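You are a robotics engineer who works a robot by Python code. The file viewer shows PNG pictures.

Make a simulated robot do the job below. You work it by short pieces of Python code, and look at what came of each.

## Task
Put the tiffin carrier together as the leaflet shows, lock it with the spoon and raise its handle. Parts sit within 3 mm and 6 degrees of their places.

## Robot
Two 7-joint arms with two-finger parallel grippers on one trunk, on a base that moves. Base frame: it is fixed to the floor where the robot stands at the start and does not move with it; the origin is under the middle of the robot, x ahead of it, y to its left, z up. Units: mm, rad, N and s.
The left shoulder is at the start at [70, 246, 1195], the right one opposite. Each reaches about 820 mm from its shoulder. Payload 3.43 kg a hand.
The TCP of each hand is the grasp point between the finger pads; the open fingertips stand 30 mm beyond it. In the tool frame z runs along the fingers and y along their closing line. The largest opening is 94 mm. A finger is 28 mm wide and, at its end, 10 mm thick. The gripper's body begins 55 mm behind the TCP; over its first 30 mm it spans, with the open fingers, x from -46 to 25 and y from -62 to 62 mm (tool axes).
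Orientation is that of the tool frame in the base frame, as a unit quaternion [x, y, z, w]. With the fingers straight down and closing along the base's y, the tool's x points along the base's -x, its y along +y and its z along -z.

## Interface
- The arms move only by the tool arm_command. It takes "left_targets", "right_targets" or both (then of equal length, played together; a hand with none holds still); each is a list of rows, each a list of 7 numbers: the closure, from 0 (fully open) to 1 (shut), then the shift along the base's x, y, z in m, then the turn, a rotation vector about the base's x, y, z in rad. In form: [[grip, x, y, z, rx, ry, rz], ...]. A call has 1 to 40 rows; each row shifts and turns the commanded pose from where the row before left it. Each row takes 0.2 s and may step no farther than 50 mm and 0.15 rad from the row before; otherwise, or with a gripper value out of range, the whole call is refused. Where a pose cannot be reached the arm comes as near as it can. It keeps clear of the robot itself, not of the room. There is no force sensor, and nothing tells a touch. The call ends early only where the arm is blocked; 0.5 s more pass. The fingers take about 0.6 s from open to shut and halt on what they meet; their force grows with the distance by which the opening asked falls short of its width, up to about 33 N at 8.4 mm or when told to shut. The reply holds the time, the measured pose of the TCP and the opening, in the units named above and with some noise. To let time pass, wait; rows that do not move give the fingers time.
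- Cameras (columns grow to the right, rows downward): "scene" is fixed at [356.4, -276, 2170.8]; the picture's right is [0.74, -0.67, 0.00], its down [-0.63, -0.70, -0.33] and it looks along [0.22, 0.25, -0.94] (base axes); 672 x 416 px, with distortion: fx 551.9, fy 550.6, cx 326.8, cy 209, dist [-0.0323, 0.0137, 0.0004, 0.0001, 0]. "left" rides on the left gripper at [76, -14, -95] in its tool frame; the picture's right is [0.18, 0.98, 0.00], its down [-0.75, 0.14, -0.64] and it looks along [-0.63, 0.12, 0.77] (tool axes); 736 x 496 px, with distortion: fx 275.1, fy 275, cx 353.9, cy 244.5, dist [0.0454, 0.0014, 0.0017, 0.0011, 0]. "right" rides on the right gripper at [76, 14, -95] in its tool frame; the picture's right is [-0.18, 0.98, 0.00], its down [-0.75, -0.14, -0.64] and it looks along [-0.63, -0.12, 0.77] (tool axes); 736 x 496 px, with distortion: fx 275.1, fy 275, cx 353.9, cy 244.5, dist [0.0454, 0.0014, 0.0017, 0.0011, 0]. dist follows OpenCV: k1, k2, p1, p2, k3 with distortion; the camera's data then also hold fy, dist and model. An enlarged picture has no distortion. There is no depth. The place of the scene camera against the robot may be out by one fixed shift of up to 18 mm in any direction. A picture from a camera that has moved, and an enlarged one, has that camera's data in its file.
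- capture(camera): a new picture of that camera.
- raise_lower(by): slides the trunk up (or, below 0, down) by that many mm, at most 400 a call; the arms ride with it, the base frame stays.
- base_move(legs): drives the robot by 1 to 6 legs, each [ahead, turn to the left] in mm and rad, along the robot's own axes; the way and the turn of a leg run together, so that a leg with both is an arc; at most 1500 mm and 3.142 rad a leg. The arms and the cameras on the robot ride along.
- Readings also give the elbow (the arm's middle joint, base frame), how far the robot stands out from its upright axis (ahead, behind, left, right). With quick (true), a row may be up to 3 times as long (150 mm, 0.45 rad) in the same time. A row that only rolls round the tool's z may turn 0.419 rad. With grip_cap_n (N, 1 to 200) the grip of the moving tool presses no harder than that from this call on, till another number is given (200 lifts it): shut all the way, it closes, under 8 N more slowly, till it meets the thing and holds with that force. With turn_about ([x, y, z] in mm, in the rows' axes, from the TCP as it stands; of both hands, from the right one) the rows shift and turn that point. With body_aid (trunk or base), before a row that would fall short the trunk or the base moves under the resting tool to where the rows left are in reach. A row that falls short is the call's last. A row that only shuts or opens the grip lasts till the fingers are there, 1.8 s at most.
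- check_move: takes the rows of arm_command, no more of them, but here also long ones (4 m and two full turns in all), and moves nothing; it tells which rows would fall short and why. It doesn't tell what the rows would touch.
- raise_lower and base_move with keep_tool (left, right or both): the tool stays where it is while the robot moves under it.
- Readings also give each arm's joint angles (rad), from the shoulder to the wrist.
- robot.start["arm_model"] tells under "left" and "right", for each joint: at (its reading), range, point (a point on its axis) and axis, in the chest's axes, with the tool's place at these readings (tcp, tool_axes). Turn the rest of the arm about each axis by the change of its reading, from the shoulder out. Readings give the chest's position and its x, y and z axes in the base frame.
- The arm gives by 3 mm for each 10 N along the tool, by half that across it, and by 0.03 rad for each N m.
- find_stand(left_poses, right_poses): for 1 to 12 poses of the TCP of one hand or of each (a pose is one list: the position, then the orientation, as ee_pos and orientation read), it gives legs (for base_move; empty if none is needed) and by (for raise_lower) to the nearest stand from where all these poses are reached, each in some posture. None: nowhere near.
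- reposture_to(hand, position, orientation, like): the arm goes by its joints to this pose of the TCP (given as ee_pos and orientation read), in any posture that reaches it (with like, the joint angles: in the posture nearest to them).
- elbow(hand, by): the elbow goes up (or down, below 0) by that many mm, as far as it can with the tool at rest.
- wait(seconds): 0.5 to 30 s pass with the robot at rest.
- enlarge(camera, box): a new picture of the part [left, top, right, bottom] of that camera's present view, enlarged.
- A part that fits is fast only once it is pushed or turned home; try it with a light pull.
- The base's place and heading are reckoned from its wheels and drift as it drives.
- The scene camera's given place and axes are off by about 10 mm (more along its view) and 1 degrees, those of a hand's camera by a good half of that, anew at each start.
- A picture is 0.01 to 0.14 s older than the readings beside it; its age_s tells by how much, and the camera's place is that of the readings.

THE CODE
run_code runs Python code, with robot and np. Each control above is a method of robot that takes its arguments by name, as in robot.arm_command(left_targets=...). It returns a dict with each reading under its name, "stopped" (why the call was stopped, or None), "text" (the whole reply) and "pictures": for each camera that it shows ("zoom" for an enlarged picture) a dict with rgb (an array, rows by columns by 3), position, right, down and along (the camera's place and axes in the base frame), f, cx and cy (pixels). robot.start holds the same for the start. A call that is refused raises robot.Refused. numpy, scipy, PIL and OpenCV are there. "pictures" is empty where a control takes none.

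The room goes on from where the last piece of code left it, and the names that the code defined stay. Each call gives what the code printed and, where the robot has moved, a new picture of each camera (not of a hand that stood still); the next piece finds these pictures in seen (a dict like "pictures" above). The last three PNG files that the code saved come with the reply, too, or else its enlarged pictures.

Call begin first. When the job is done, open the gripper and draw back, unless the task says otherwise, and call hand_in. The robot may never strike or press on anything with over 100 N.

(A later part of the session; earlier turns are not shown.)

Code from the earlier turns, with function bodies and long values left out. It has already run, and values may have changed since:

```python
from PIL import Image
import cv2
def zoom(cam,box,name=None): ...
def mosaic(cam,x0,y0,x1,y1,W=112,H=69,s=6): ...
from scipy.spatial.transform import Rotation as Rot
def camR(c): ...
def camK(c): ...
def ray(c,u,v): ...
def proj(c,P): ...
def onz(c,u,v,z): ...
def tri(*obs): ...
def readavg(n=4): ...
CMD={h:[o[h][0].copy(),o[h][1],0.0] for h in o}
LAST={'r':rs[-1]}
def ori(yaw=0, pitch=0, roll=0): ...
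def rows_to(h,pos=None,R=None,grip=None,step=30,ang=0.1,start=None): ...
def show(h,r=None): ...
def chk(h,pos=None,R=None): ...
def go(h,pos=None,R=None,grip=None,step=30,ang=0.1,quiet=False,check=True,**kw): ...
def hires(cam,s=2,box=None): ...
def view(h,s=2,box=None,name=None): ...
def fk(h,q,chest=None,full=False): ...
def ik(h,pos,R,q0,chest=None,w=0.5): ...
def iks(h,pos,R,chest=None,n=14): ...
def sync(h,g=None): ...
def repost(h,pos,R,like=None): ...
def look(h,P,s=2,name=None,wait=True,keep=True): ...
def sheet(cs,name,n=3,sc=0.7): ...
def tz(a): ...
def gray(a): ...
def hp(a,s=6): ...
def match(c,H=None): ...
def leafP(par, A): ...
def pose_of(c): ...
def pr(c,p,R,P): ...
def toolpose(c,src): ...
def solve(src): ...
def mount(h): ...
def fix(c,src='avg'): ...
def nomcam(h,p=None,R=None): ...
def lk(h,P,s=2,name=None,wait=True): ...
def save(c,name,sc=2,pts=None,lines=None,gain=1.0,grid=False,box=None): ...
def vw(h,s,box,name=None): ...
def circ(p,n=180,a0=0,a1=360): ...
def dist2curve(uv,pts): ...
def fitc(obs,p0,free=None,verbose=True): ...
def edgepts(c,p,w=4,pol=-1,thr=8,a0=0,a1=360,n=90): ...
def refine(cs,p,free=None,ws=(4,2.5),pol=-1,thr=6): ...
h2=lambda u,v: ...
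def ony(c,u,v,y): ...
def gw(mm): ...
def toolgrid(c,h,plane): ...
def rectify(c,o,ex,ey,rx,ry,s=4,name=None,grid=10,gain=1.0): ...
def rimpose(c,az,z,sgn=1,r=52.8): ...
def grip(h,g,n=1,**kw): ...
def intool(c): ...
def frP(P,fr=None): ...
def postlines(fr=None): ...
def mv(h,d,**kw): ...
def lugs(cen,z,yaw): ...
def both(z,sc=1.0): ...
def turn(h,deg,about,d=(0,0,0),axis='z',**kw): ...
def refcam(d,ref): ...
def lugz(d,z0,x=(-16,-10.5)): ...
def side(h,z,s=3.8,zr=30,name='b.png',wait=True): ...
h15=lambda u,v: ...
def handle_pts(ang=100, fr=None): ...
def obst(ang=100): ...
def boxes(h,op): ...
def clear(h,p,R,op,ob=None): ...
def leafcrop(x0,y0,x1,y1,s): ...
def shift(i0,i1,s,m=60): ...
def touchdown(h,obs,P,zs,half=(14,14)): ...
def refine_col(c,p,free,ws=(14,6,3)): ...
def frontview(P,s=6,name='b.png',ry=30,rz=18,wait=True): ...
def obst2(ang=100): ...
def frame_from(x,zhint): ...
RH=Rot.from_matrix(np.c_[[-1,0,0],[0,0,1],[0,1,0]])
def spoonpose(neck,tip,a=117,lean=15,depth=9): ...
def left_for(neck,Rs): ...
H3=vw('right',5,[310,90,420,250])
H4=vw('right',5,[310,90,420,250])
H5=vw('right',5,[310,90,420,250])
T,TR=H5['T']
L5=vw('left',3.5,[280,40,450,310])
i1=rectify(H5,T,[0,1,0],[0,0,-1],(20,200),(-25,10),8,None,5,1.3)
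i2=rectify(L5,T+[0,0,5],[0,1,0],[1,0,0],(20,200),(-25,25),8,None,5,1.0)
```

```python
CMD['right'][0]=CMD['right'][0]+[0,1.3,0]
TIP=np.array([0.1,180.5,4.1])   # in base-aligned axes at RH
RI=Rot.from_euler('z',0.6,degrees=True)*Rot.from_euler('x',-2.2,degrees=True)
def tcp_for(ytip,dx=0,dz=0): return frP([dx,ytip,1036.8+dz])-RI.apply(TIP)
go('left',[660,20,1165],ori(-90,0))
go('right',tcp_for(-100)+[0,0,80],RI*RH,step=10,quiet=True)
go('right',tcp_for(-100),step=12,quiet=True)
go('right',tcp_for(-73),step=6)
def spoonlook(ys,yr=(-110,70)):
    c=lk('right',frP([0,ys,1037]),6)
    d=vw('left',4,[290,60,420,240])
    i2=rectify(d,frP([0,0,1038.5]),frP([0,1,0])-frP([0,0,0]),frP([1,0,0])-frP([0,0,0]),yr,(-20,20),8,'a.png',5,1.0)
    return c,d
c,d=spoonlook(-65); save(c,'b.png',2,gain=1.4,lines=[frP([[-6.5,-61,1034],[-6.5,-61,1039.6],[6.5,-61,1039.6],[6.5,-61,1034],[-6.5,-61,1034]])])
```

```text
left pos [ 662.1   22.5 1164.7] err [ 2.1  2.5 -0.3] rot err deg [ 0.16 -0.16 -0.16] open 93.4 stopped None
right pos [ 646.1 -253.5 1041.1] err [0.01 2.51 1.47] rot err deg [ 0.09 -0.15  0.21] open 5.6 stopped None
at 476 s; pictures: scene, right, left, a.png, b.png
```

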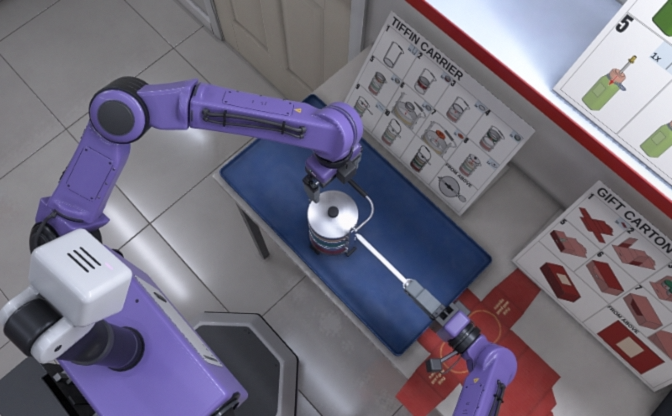

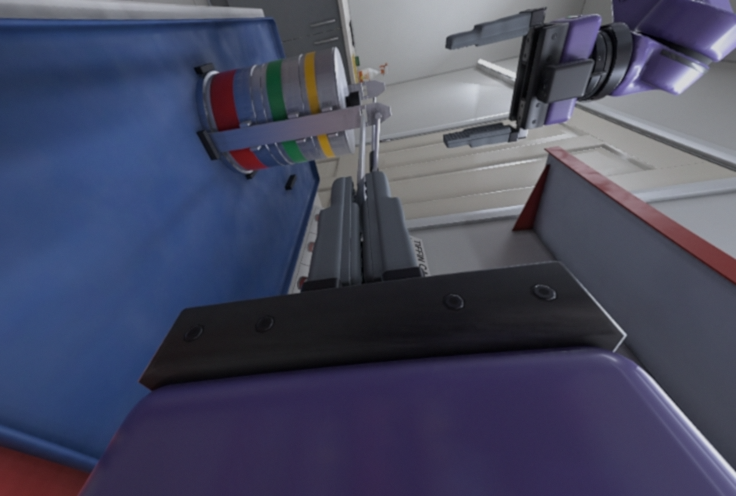

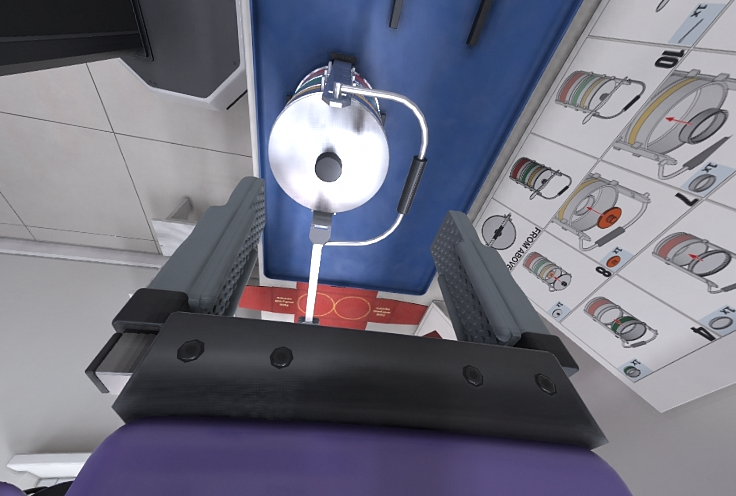

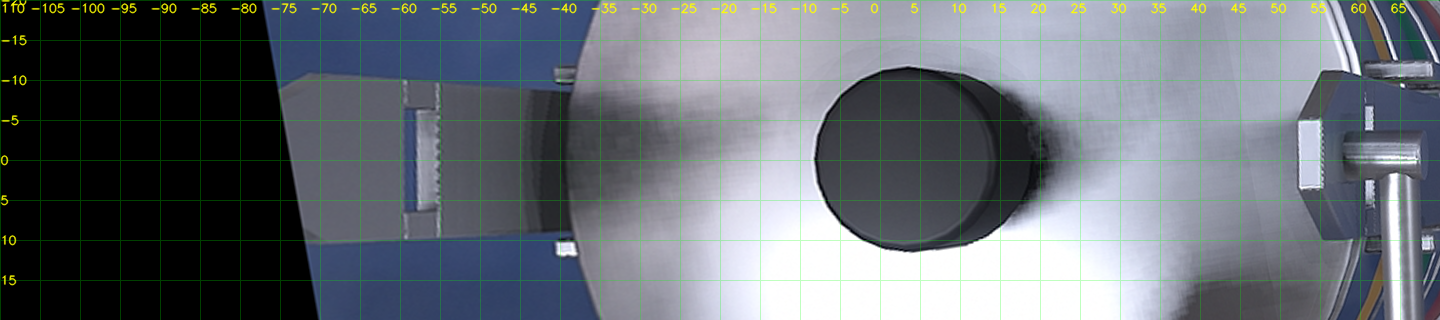

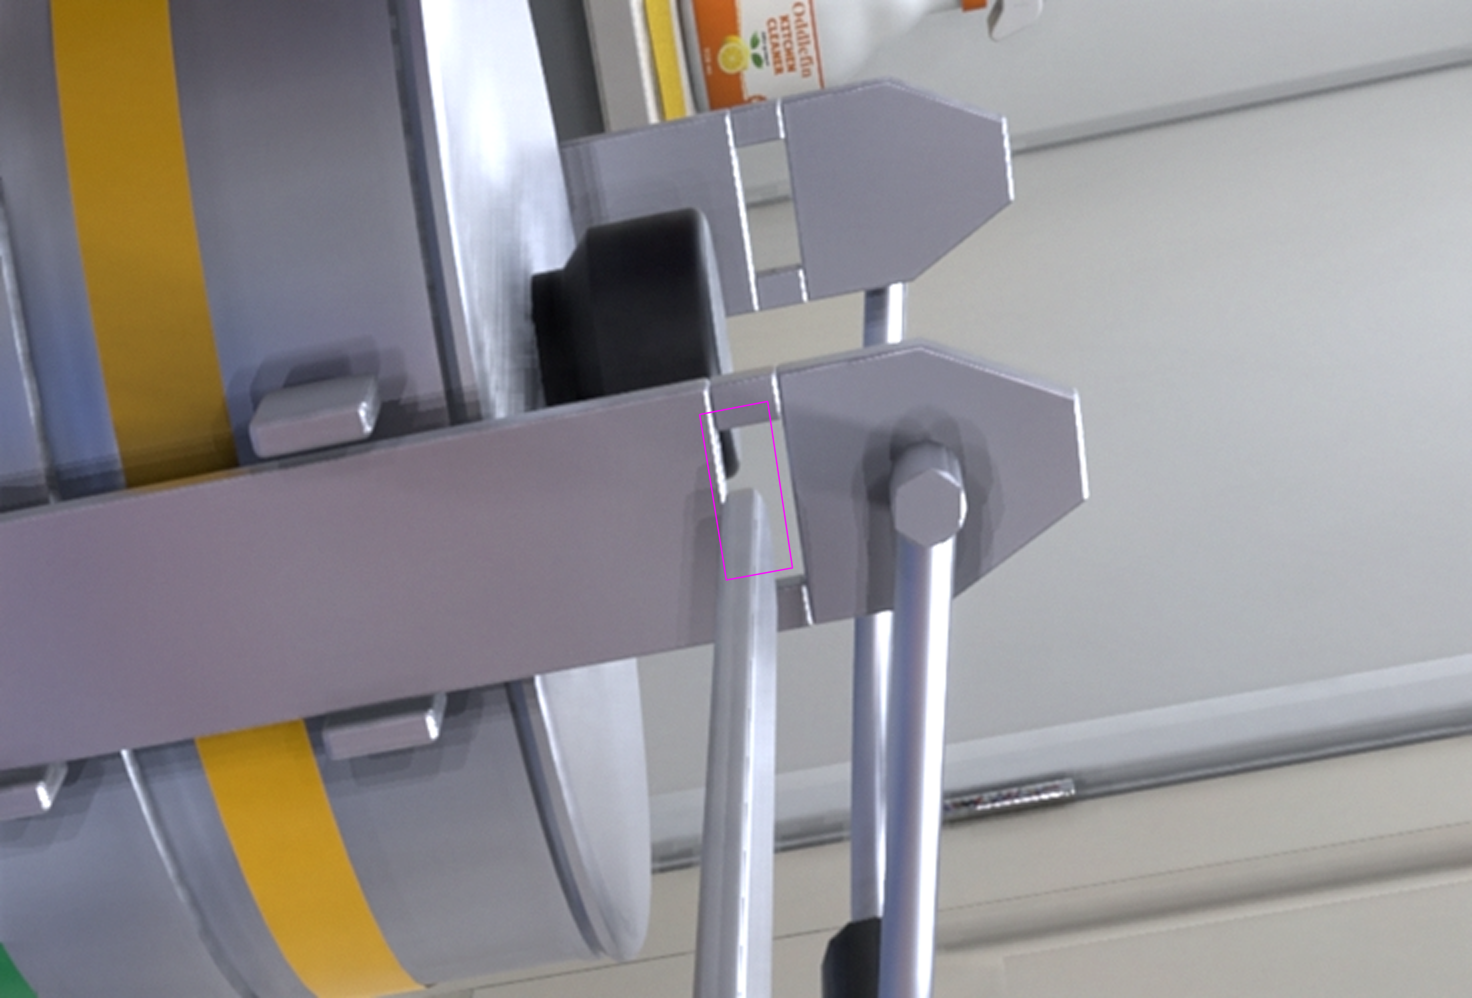

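```python
def topview(yr=(-230,70),sc=5,name='a.png',box=[280,55,420,330]):
    d=vw('left',4,box)
    rectify(d,frP([0,0,1038.3]),frP([0,1,0])-frP([0,0,0]),frP([1,0,0])-frP([0,0,0]),yr,(-20,20),sc,None,5,1.0); return d
d=topview()
ex=frP([1,0,0])-frP([0,0,0]);ey=frP([0,1,0])-frP([0,0,0])
rectify(d,frP([0,0,1038.3]),ex,ey,(-25,25),(-230,-40),6.5,'a.png',5,1.0)
print(d['position'])
```

```text
[ 644.87  102.39 1258.76]
at 477 s; pictures: scene, a.png
```

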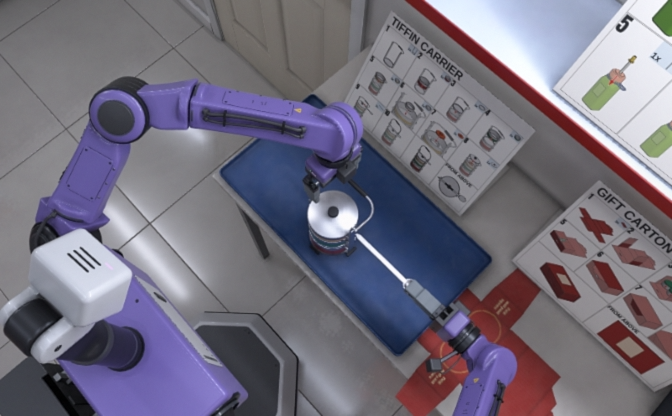

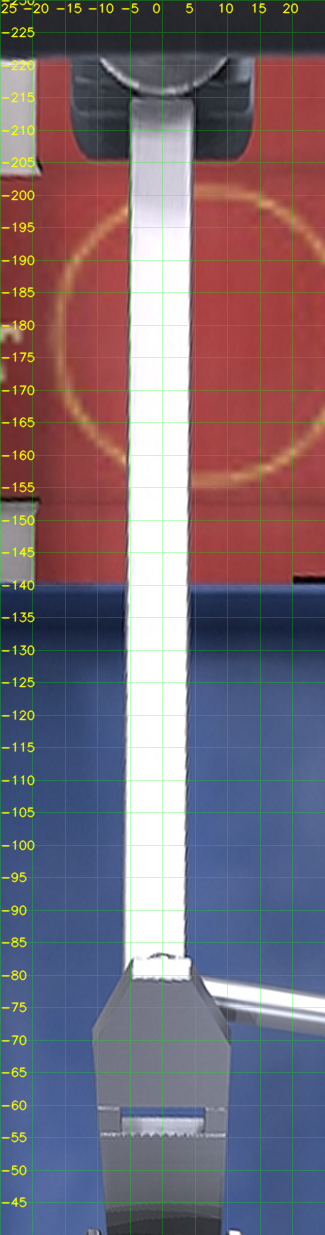

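```python
turn('right',-0.25,frP([0,-60,1037]),(1.3,0,0.8))
def adv(dy,step=3,**kw): return mv('right',ey*dy+[-0.002*dy,0,0],step=step,**kw)
adv(6,step=2)
def sideview(name='b.png'):
    c=vw('right',6,[330,70,400,200])
    rectify(c,frP([0.5,0,1037]),ey,[0,0,-1],(-200,110),(-12,12),5,None,0)
    im=rectify(c,frP([0.5,0,1037]),ey/4,[0,0,-1],(-800,500),(-14,14),1,None,0)
    X,Y=np.meshgrid(np.arange(-200,130,0.22),np.arange(-12,12,0.04))
    P=frP([0.5,0,1037])+X[...,None]*ey+Y[...,None]*np.array([0,0,-1.]); Q=(P-c['position'])@camR(c).T; uv=Q[...,:2]/Q[...,2:]*c['f']+[c['cx'],c['cy']]
    im=np.clip(cv2.remap(c['rgb'],uv[...,0].astype(np.float32),uv[...,1].astype(np.float32),cv2.INTER_CUBIC)*1.4,0,255).astype(np.uint8)
    for z in range(-10,11,2): cv2.line(im,(0,int((z+12)*25)),(1500,int((z+12)*25)),(0,200,0),1); cv2.putText(im,str(-z),(0,int((z+12)*25)),0,.5,(255,255,0),1)
    for y in(-150,-100,-59.5,0,59.5): cv2.line(im,(int((y+200)/.22),0),(int((y+200)/.22),600),(0,200,0),1)
    Image.fromarray(im).save(name); return c
c=sideview(); d=topview(); rectify(d,frP([0,0,1038.3]),ey,ex,(-220,75),(-16,16),5.2,'a.png',5,1.0);
```

```text
right pos [ 646.  -254.1 1039.1] err [-0.55  1.92 -1.33] rot err deg [-0.07 -0.08 -0.11] open 5.6 stopped None
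right pos [ 646.9 -247.8 1041.2] err [0.42 2.22 0.77] rot err deg [ 0.01 -0.24  0.06] open 5.6 stopped None
at 480 s; pictures: scene, right, b.png, a.png
```

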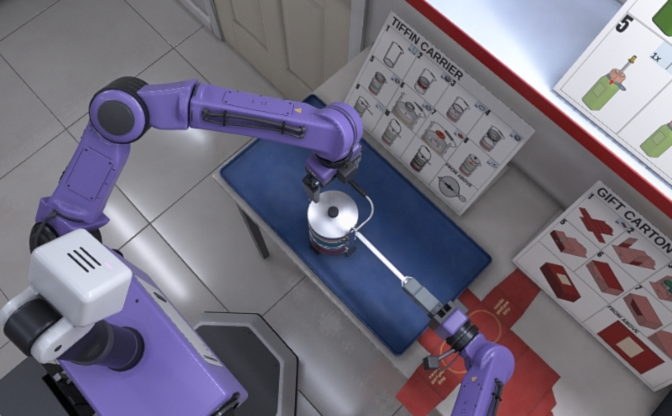

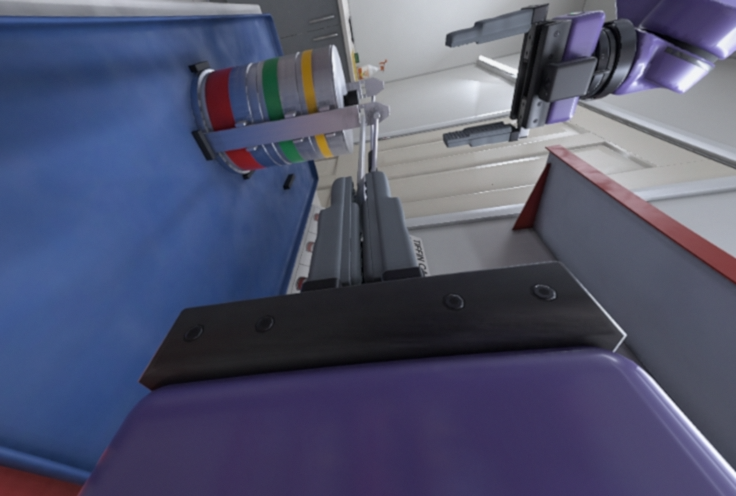

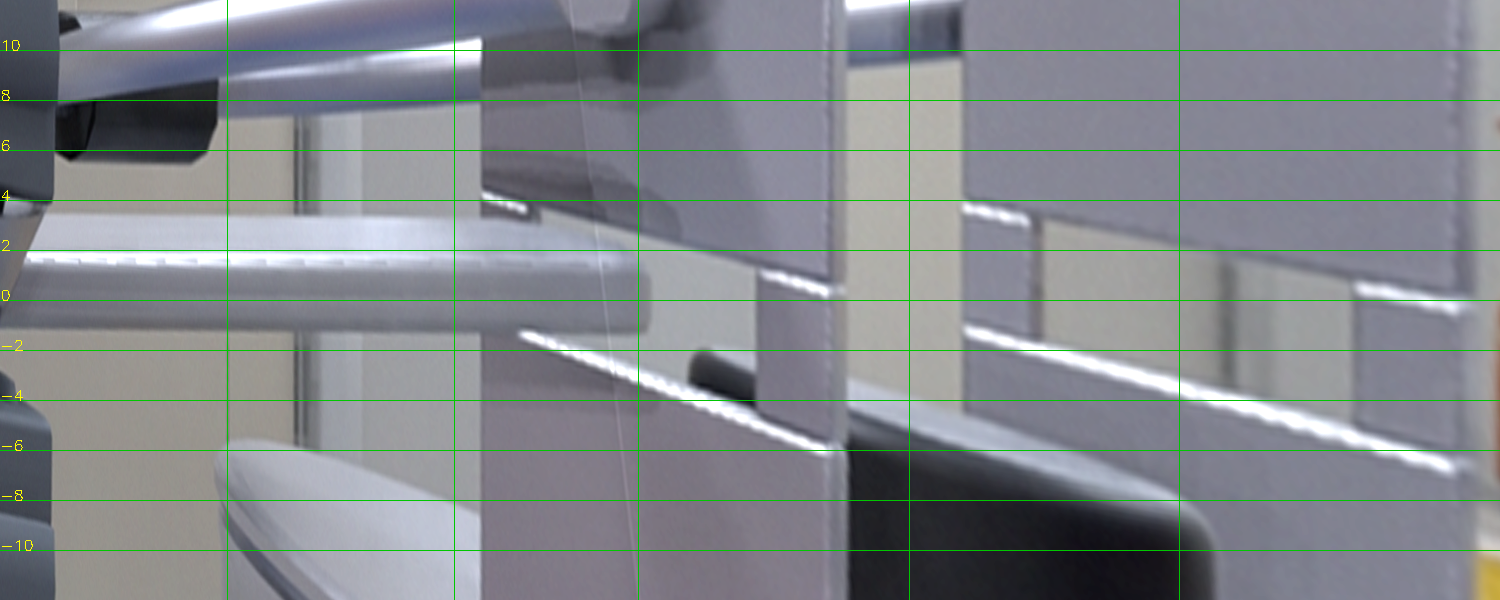

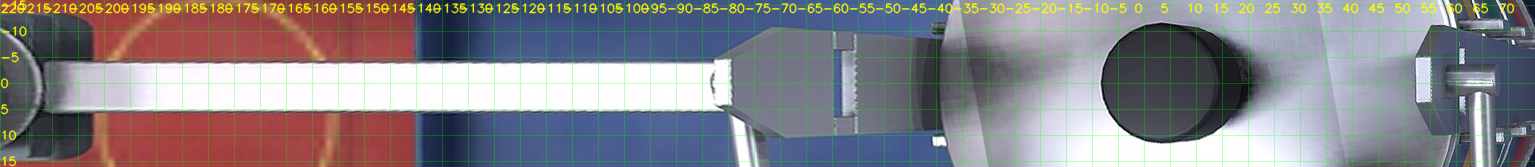

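```python
turn('right',-0.1,frP([0,-60,1037]),(-0.5,1.5,-1.1),axis='x')
c=sideview(); d=topview(); rectify(d,frP([0,0,1038.3]),ey,ex,(-130,75),(-16,16),7.4,'a.png',5,1.0);
```

```text
right pos [ 647.3 -247.7 1039.5] err [ 1.32  0.81 -0.16] rot err deg [ 0.11 -0.24  0.06] open 5.6 stopped None
at 482 s; pictures: scene, b.png, a.png
```

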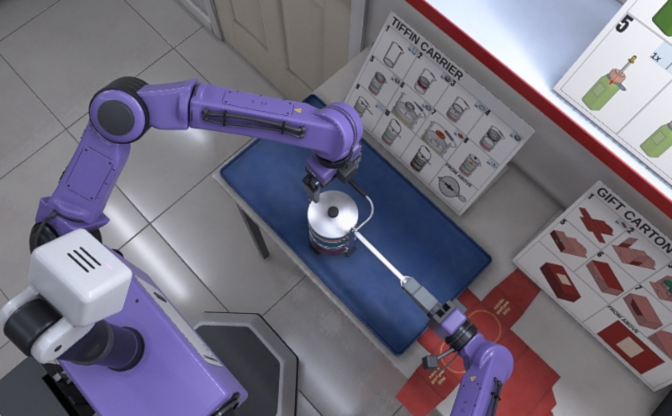

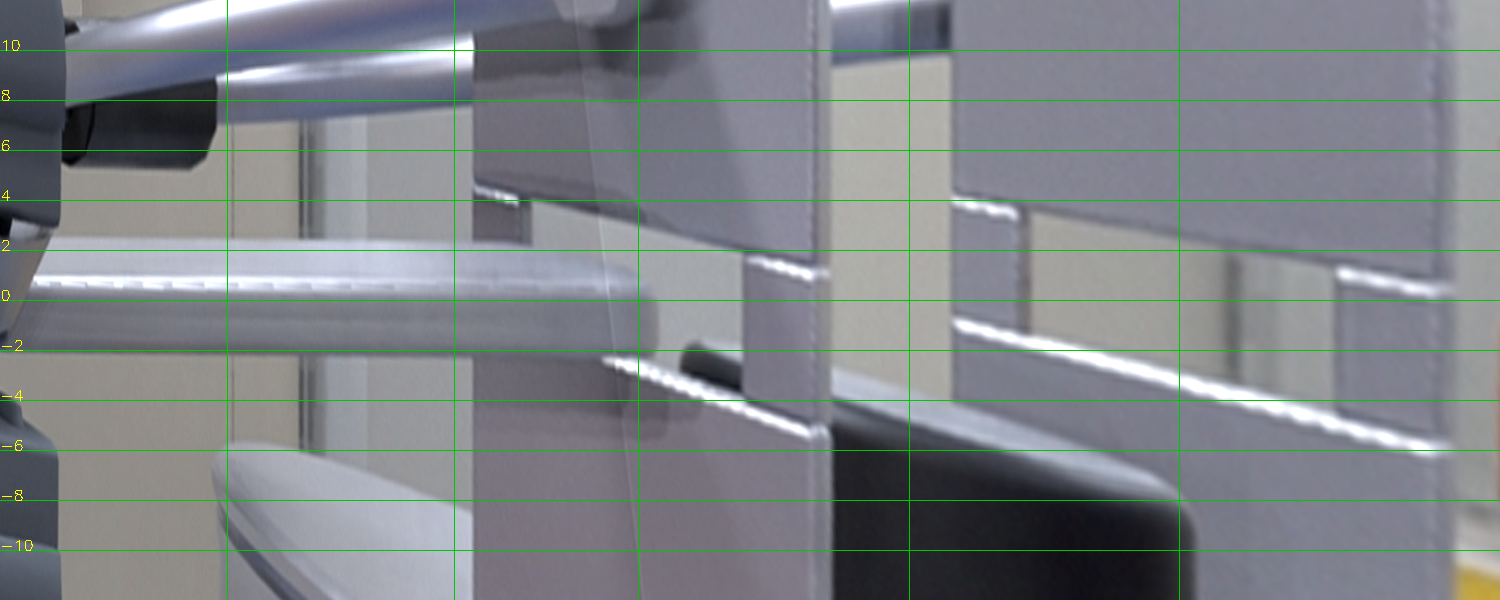

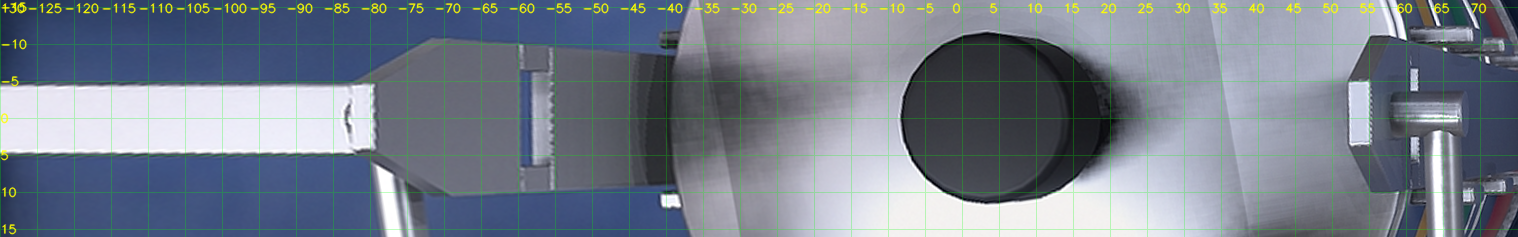

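```python
adv(12,step=2); adv(33,step=4)
c=sideview(); d=topview(); rectify(d,frP([0,0,1038.3]),ey,ex,(-130,75),(-16,16),7.4,'a.png',5,1.0);
```

```text
right pos [ 646.  -235.6 1039.1] err [ 0.16  0.91 -0.56] rot err deg [ 0.03 -0.24  0.06] open 5.6 stopped None
right pos [ 646.6 -201.3 1040.5] err [1.14 2.21 0.84] rot err deg [ 0.03 -0.24  0.06] open 5.6 stopped None
at 487 s; pictures: scene, right, b.png, a.png
```

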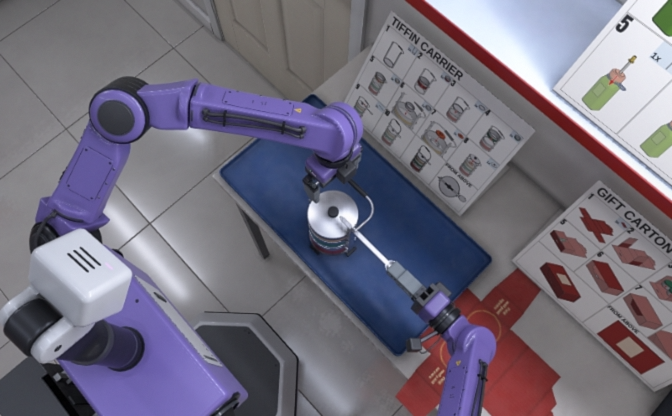

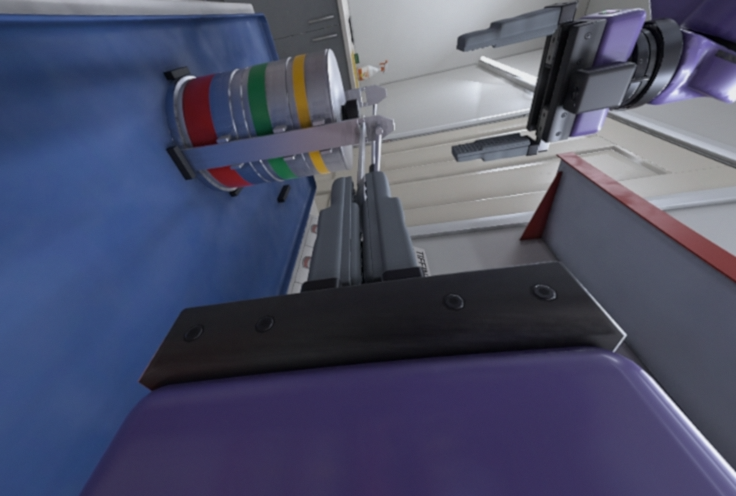

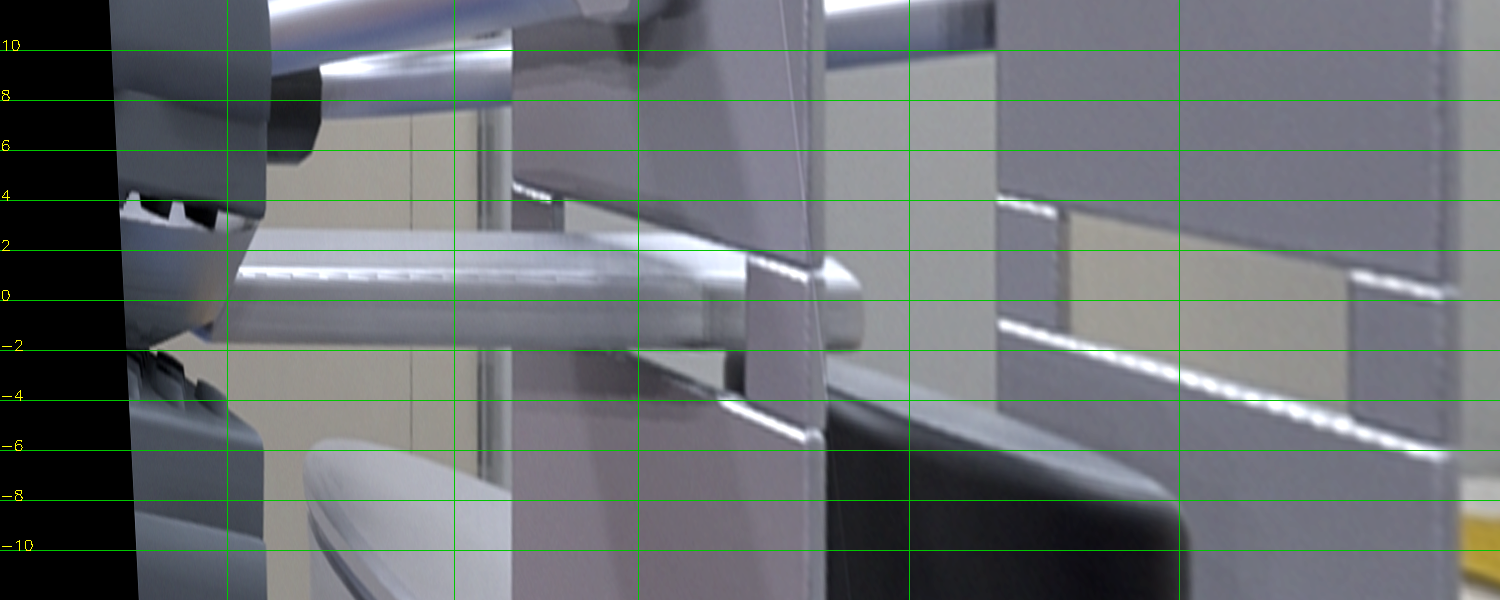

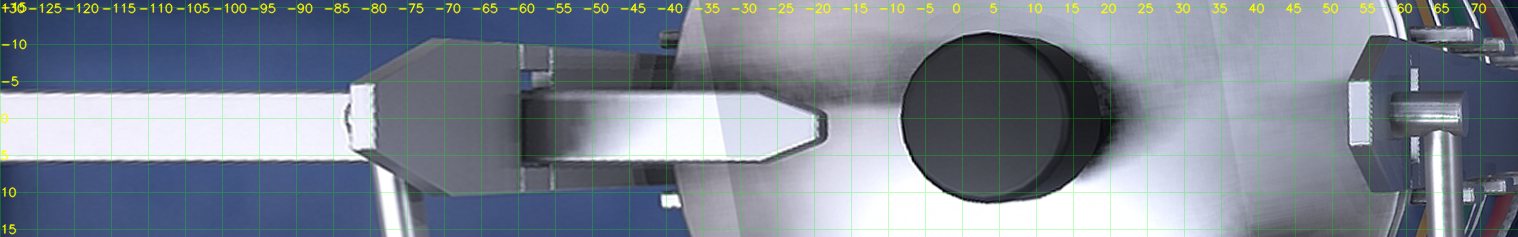

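```python
mv('right',[-1.0,5,0],step=2); adv(64,step=4)
c=sideview(); d=topview(); rectify(d,frP([0,0,1038.3]),ey,ex,(-130,75),(-16,16),7.4,'a.png',5,1.0);
```

```text
right pos [ 645.7 -195.8 1040.3] err [1.24 2.71 0.64] rot err deg [ 0.11 -0.24  0.06] open 5.6 stopped None
right pos [ 646.3 -131.5 1039.2] err [ 2.59  3.02 -0.46] rot err deg [ 0.11 -0.07  0.06] open 5.6 stopped None
at 493 s; pictures: scene, right, b.png, a.png
```

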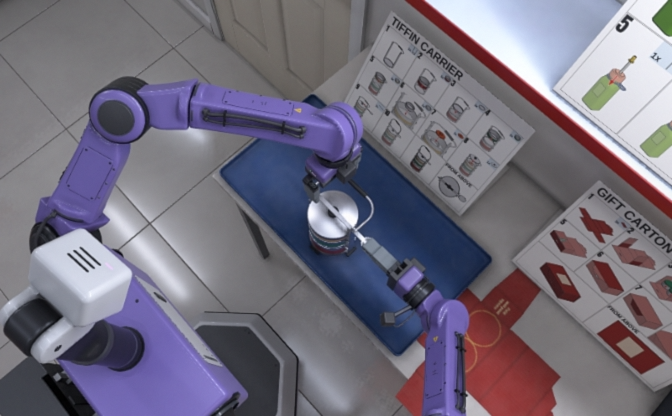

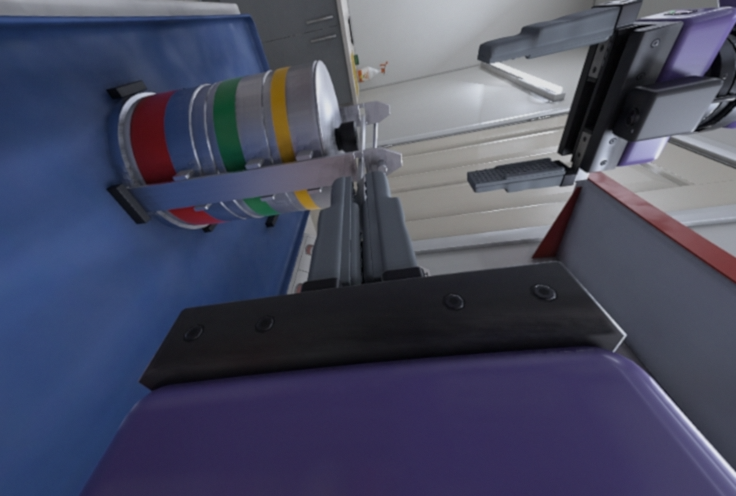

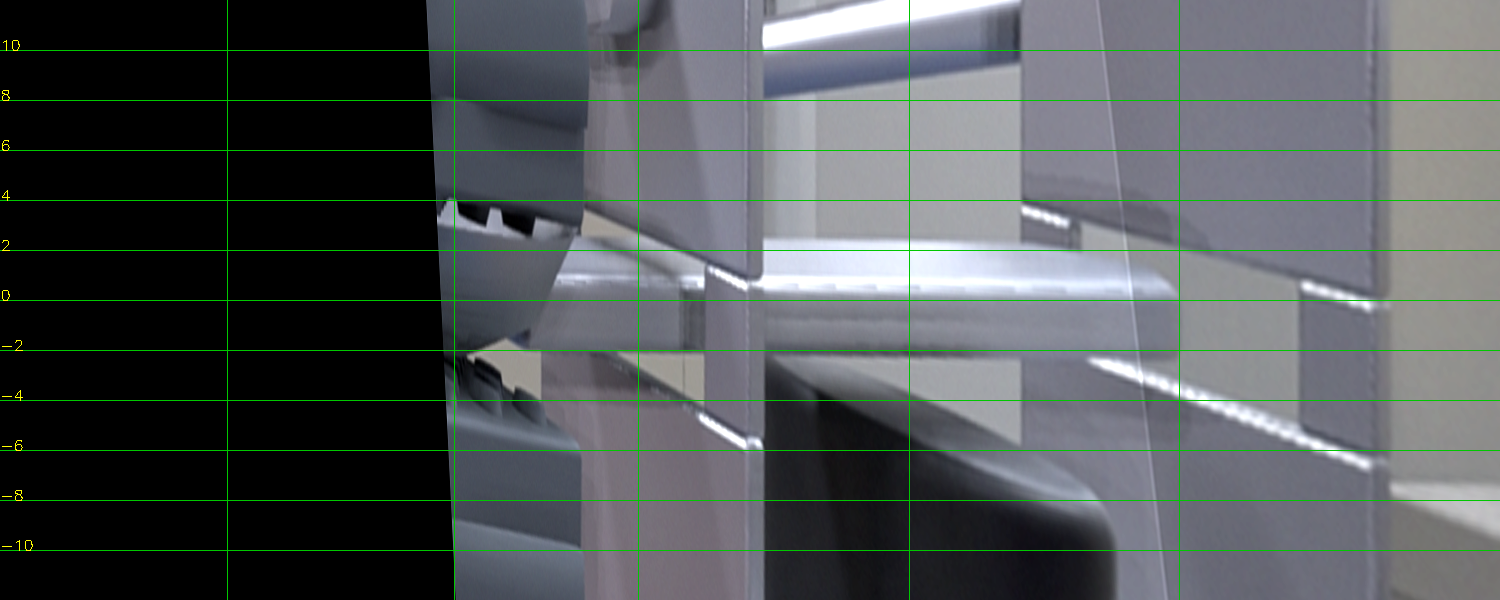

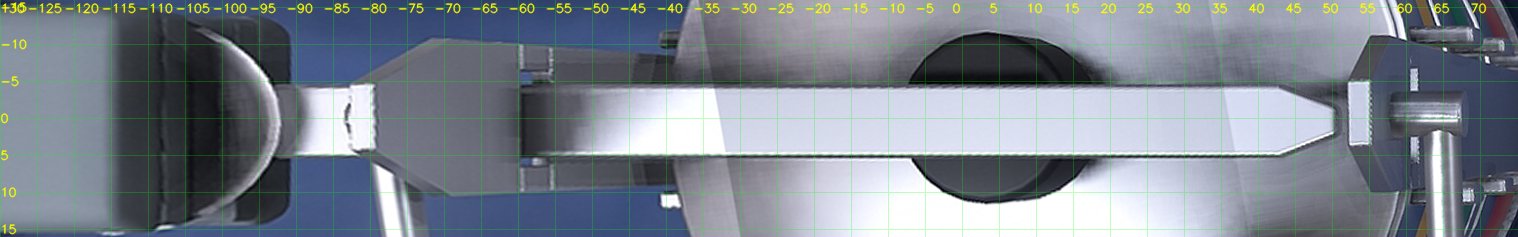

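```python
mv('right',[-0.7,2,-0.5],step=1)
adv(15.5,step=1.5)
c=sideview(); d=topview(); rectify(d,frP([0,0,1038.3]),ey,ex,(-115,90),(-16,16),7.4,'a.png',5,1.0);
lk('scene',[644,0,1040],5,'c.png',False);
```

```text
right pos [ 644.8 -129.3 1039.9] err [1.79 3.22 0.74] rot err deg [ 0.11 -0.24  0.06] open 5.6 stopped None
right pos [ 645.2 -115.7 1038.9] err [ 2.37  1.32 -0.26] rot err deg [ 0.03 -0.24  0.06] open 5.6 stopped None
at 498 s; pictures: scene, right, b.png, a.png, c.png
```

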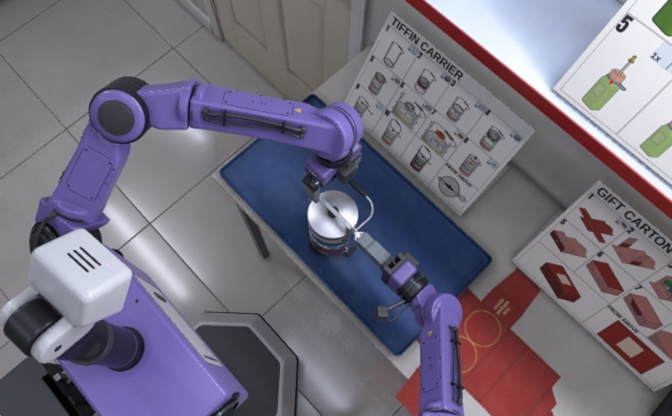

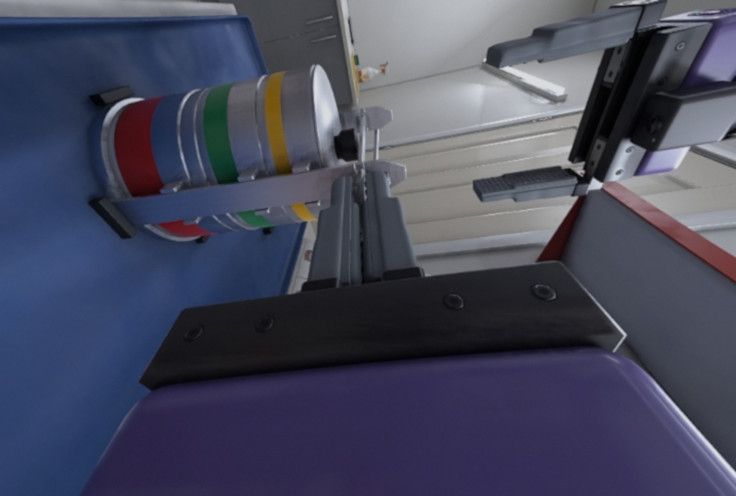

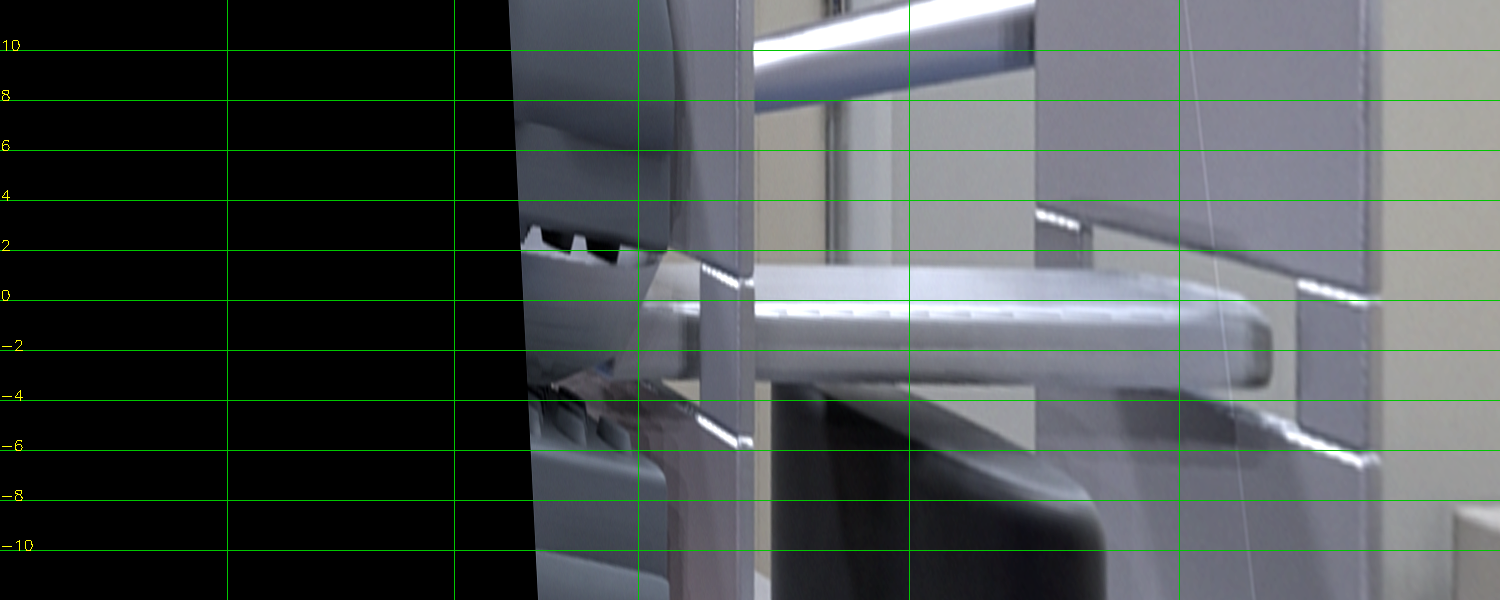

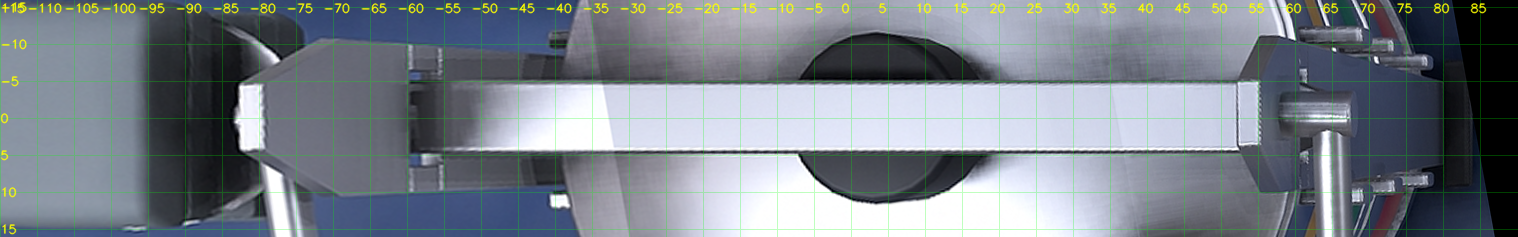

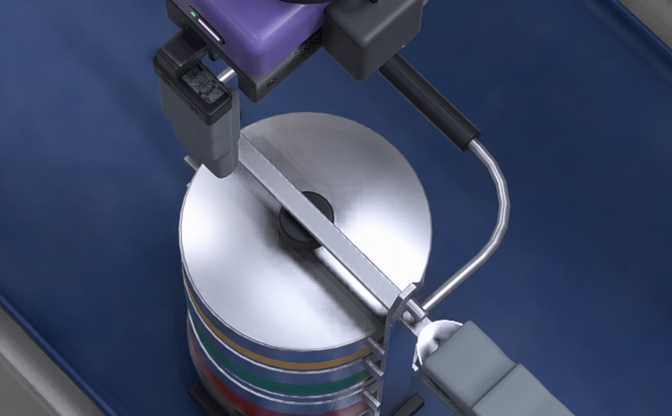

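```python
go('left',[560,90,1170],ori(-45,10),quiet=True)
go('left',[520,30,1110],ori(0,25),quiet=True)
go('left',[525,14,1050],ori(0,45))
def front(name='a.png',zr=(1015,1070),yr=(-125,95),sc=7,box=None):
    uv=proj(nomcam('left'),frP([[0,y,z] for y in yr for z in zr]))
    d=vw('left',4,[uv[:,0].min()-10,uv[:,1].min()-10,uv[:,0].max()+10,uv[:,1].max()+10])
    rectify(d,frP([0,0,0]),-ey,[0,0,-1],(-yr[1],-yr[0]),(-zr[1],-zr[0]),sc,name,5,1.1); return d
d=front(); print(d['position'])
```

```text
left pos [ 527.2   16.1 1049. ] err [ 2.2  2.1 -1. ] rot err deg [0.12 0.33 0.3 ] open 93.4 stopped None
[ 401.98   -2.37 1058.6 ]
at 505 s; pictures: scene, left, a.png
```

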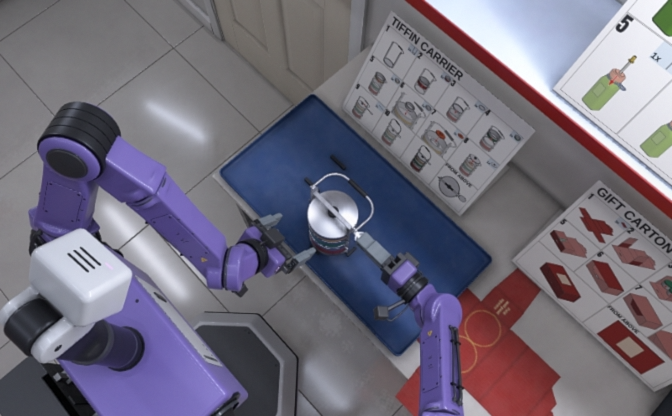

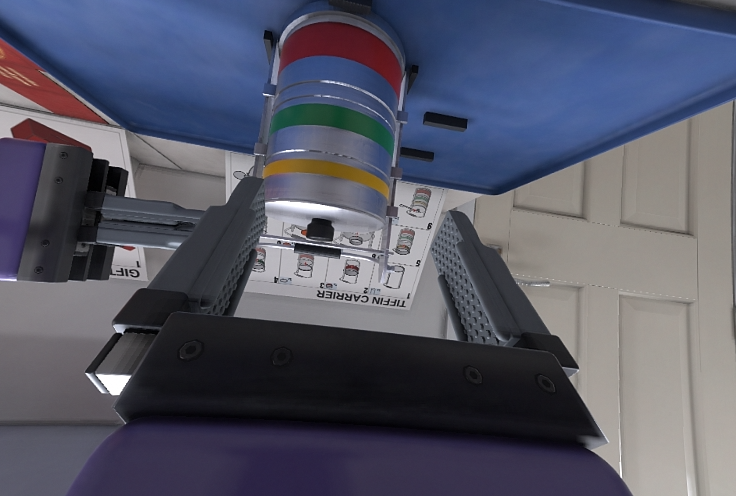

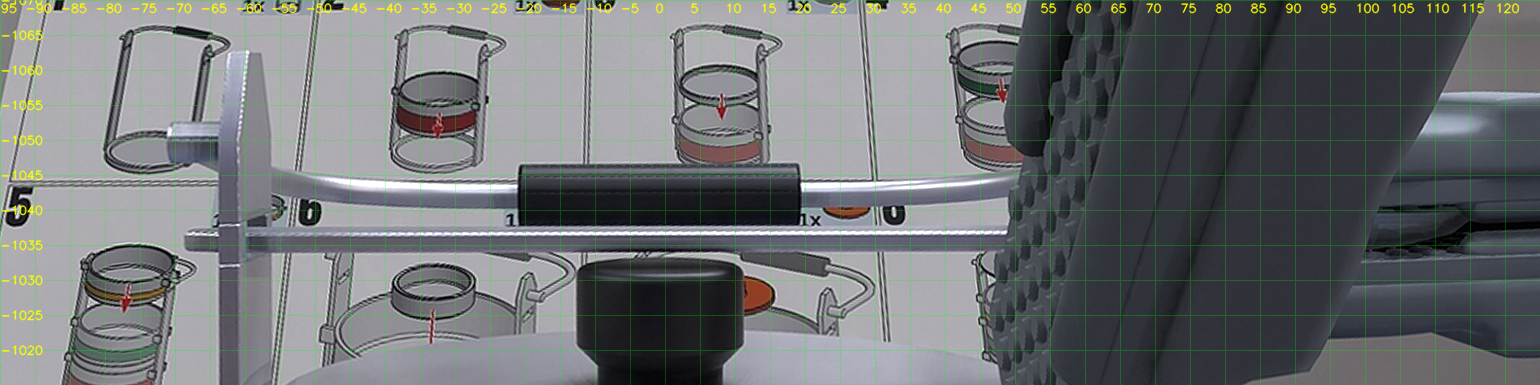

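```python
go('left',[520,-5,1090],ori(0,65))
d=front(); print(d['position'])
```

```text
left pos [ 521.2   -3.4 1090.4] err [1.2 1.6 0.4] rot err deg [-0.06  0.32  0.1 ] open 93.4 stopped None
[ 401.29  -21.28 1055.85]
at 507 s; pictures: scene, left, a.png
```

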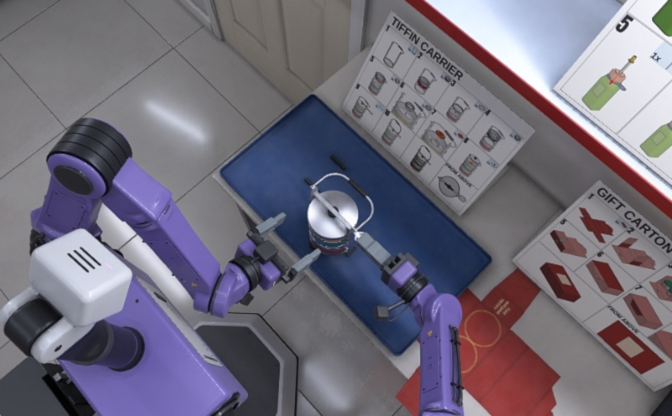

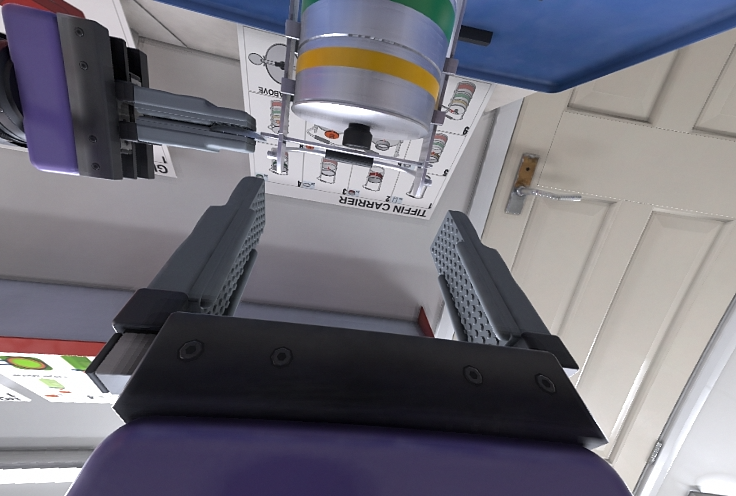

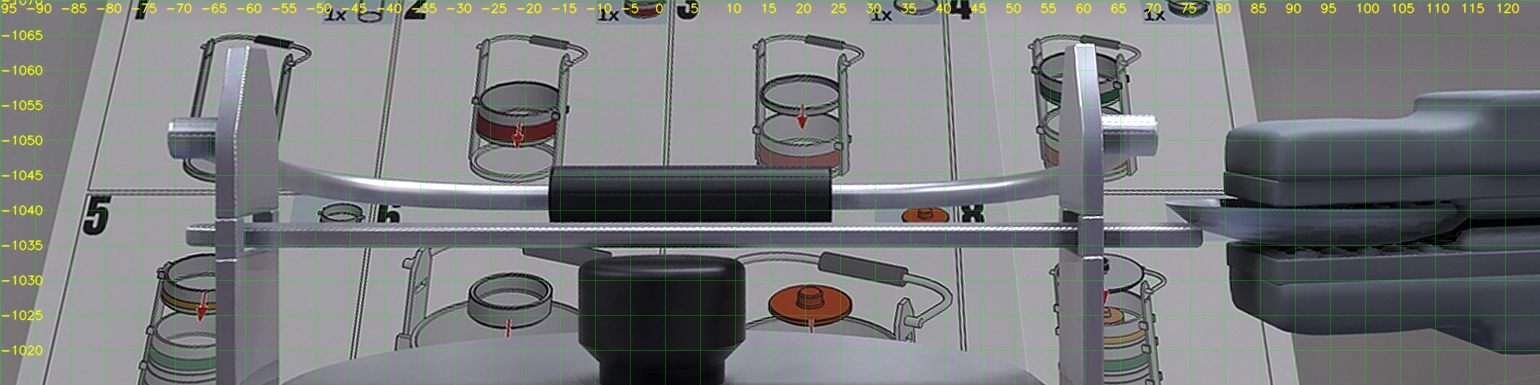

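```python
adv(8.3,step=1.2)
d=front()
```

```text
right pos [ 644.5 -106.8 1038.7] err [ 1.76  1.92 -0.46] rot err deg [ 0.11 -0.24  0.06] open 5.6 stopped None
at 509 s; pictures: scene, right, a.png
```

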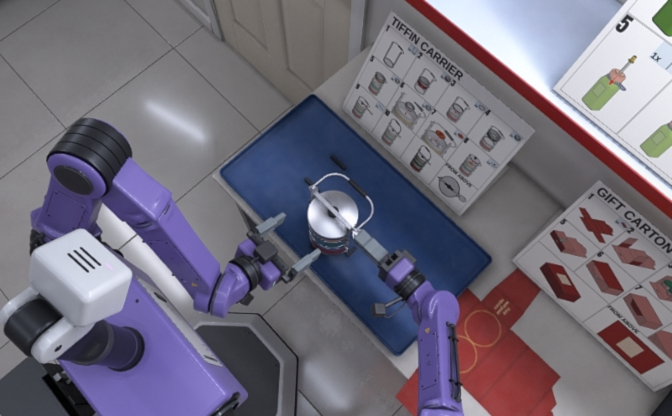

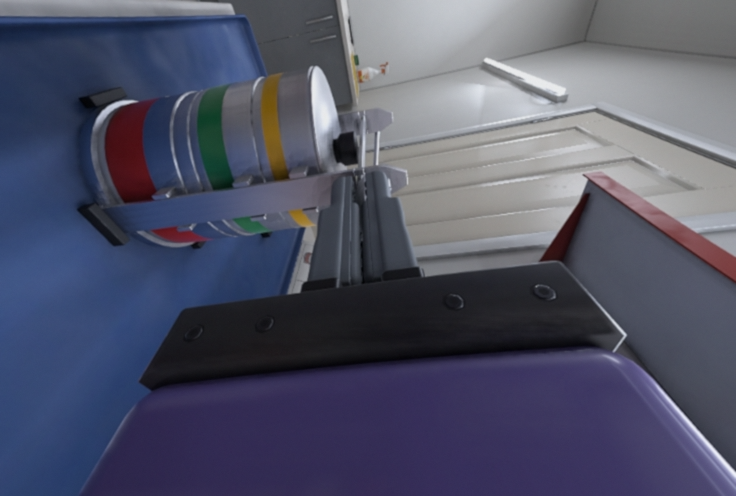

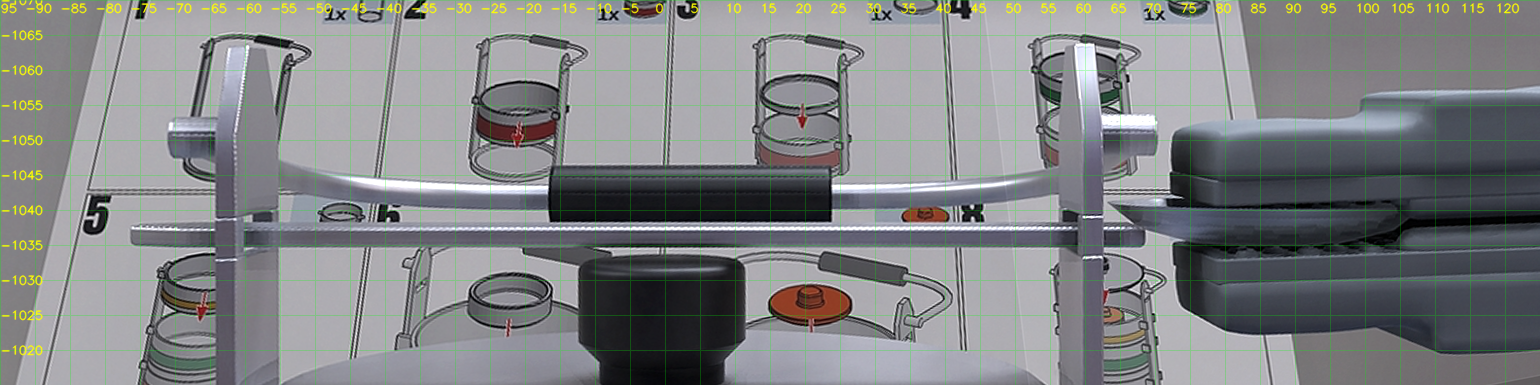

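```python
mv('right',[0,0.2,-0.7],step=1)
grip('right',gw(12),3); grip('right',gw(30),3)
d=front('b.png')
adv(-60,step=8)
d=front()
```

```text
right pos [ 645.7 -105.2 1038.4] err [ 2.96  3.32 -0.06] rot err deg [ 0.11 -0.24  0.06] open 5.6 stopped None
right pos [ 645.8 -105.7 1038.1] err [ 3.06  2.82 -0.36] rot err deg [ 0.11 -0.24  0.06] open 11.4 stopped None
right pos [ 645.1 -105.5 1038. ] err [ 2.36  3.02 -0.46] rot err deg [ 0.11 -0.24  0.06] open 29.5 stopped None
right pos [ 645.4 -166.5 1039.2] err [1.97 2.02 0.74] rot err deg [ 0.03 -0.16 -0.02] open 29.5 stopped None
at 515 s; pictures: scene, right, b.png, a.png
```

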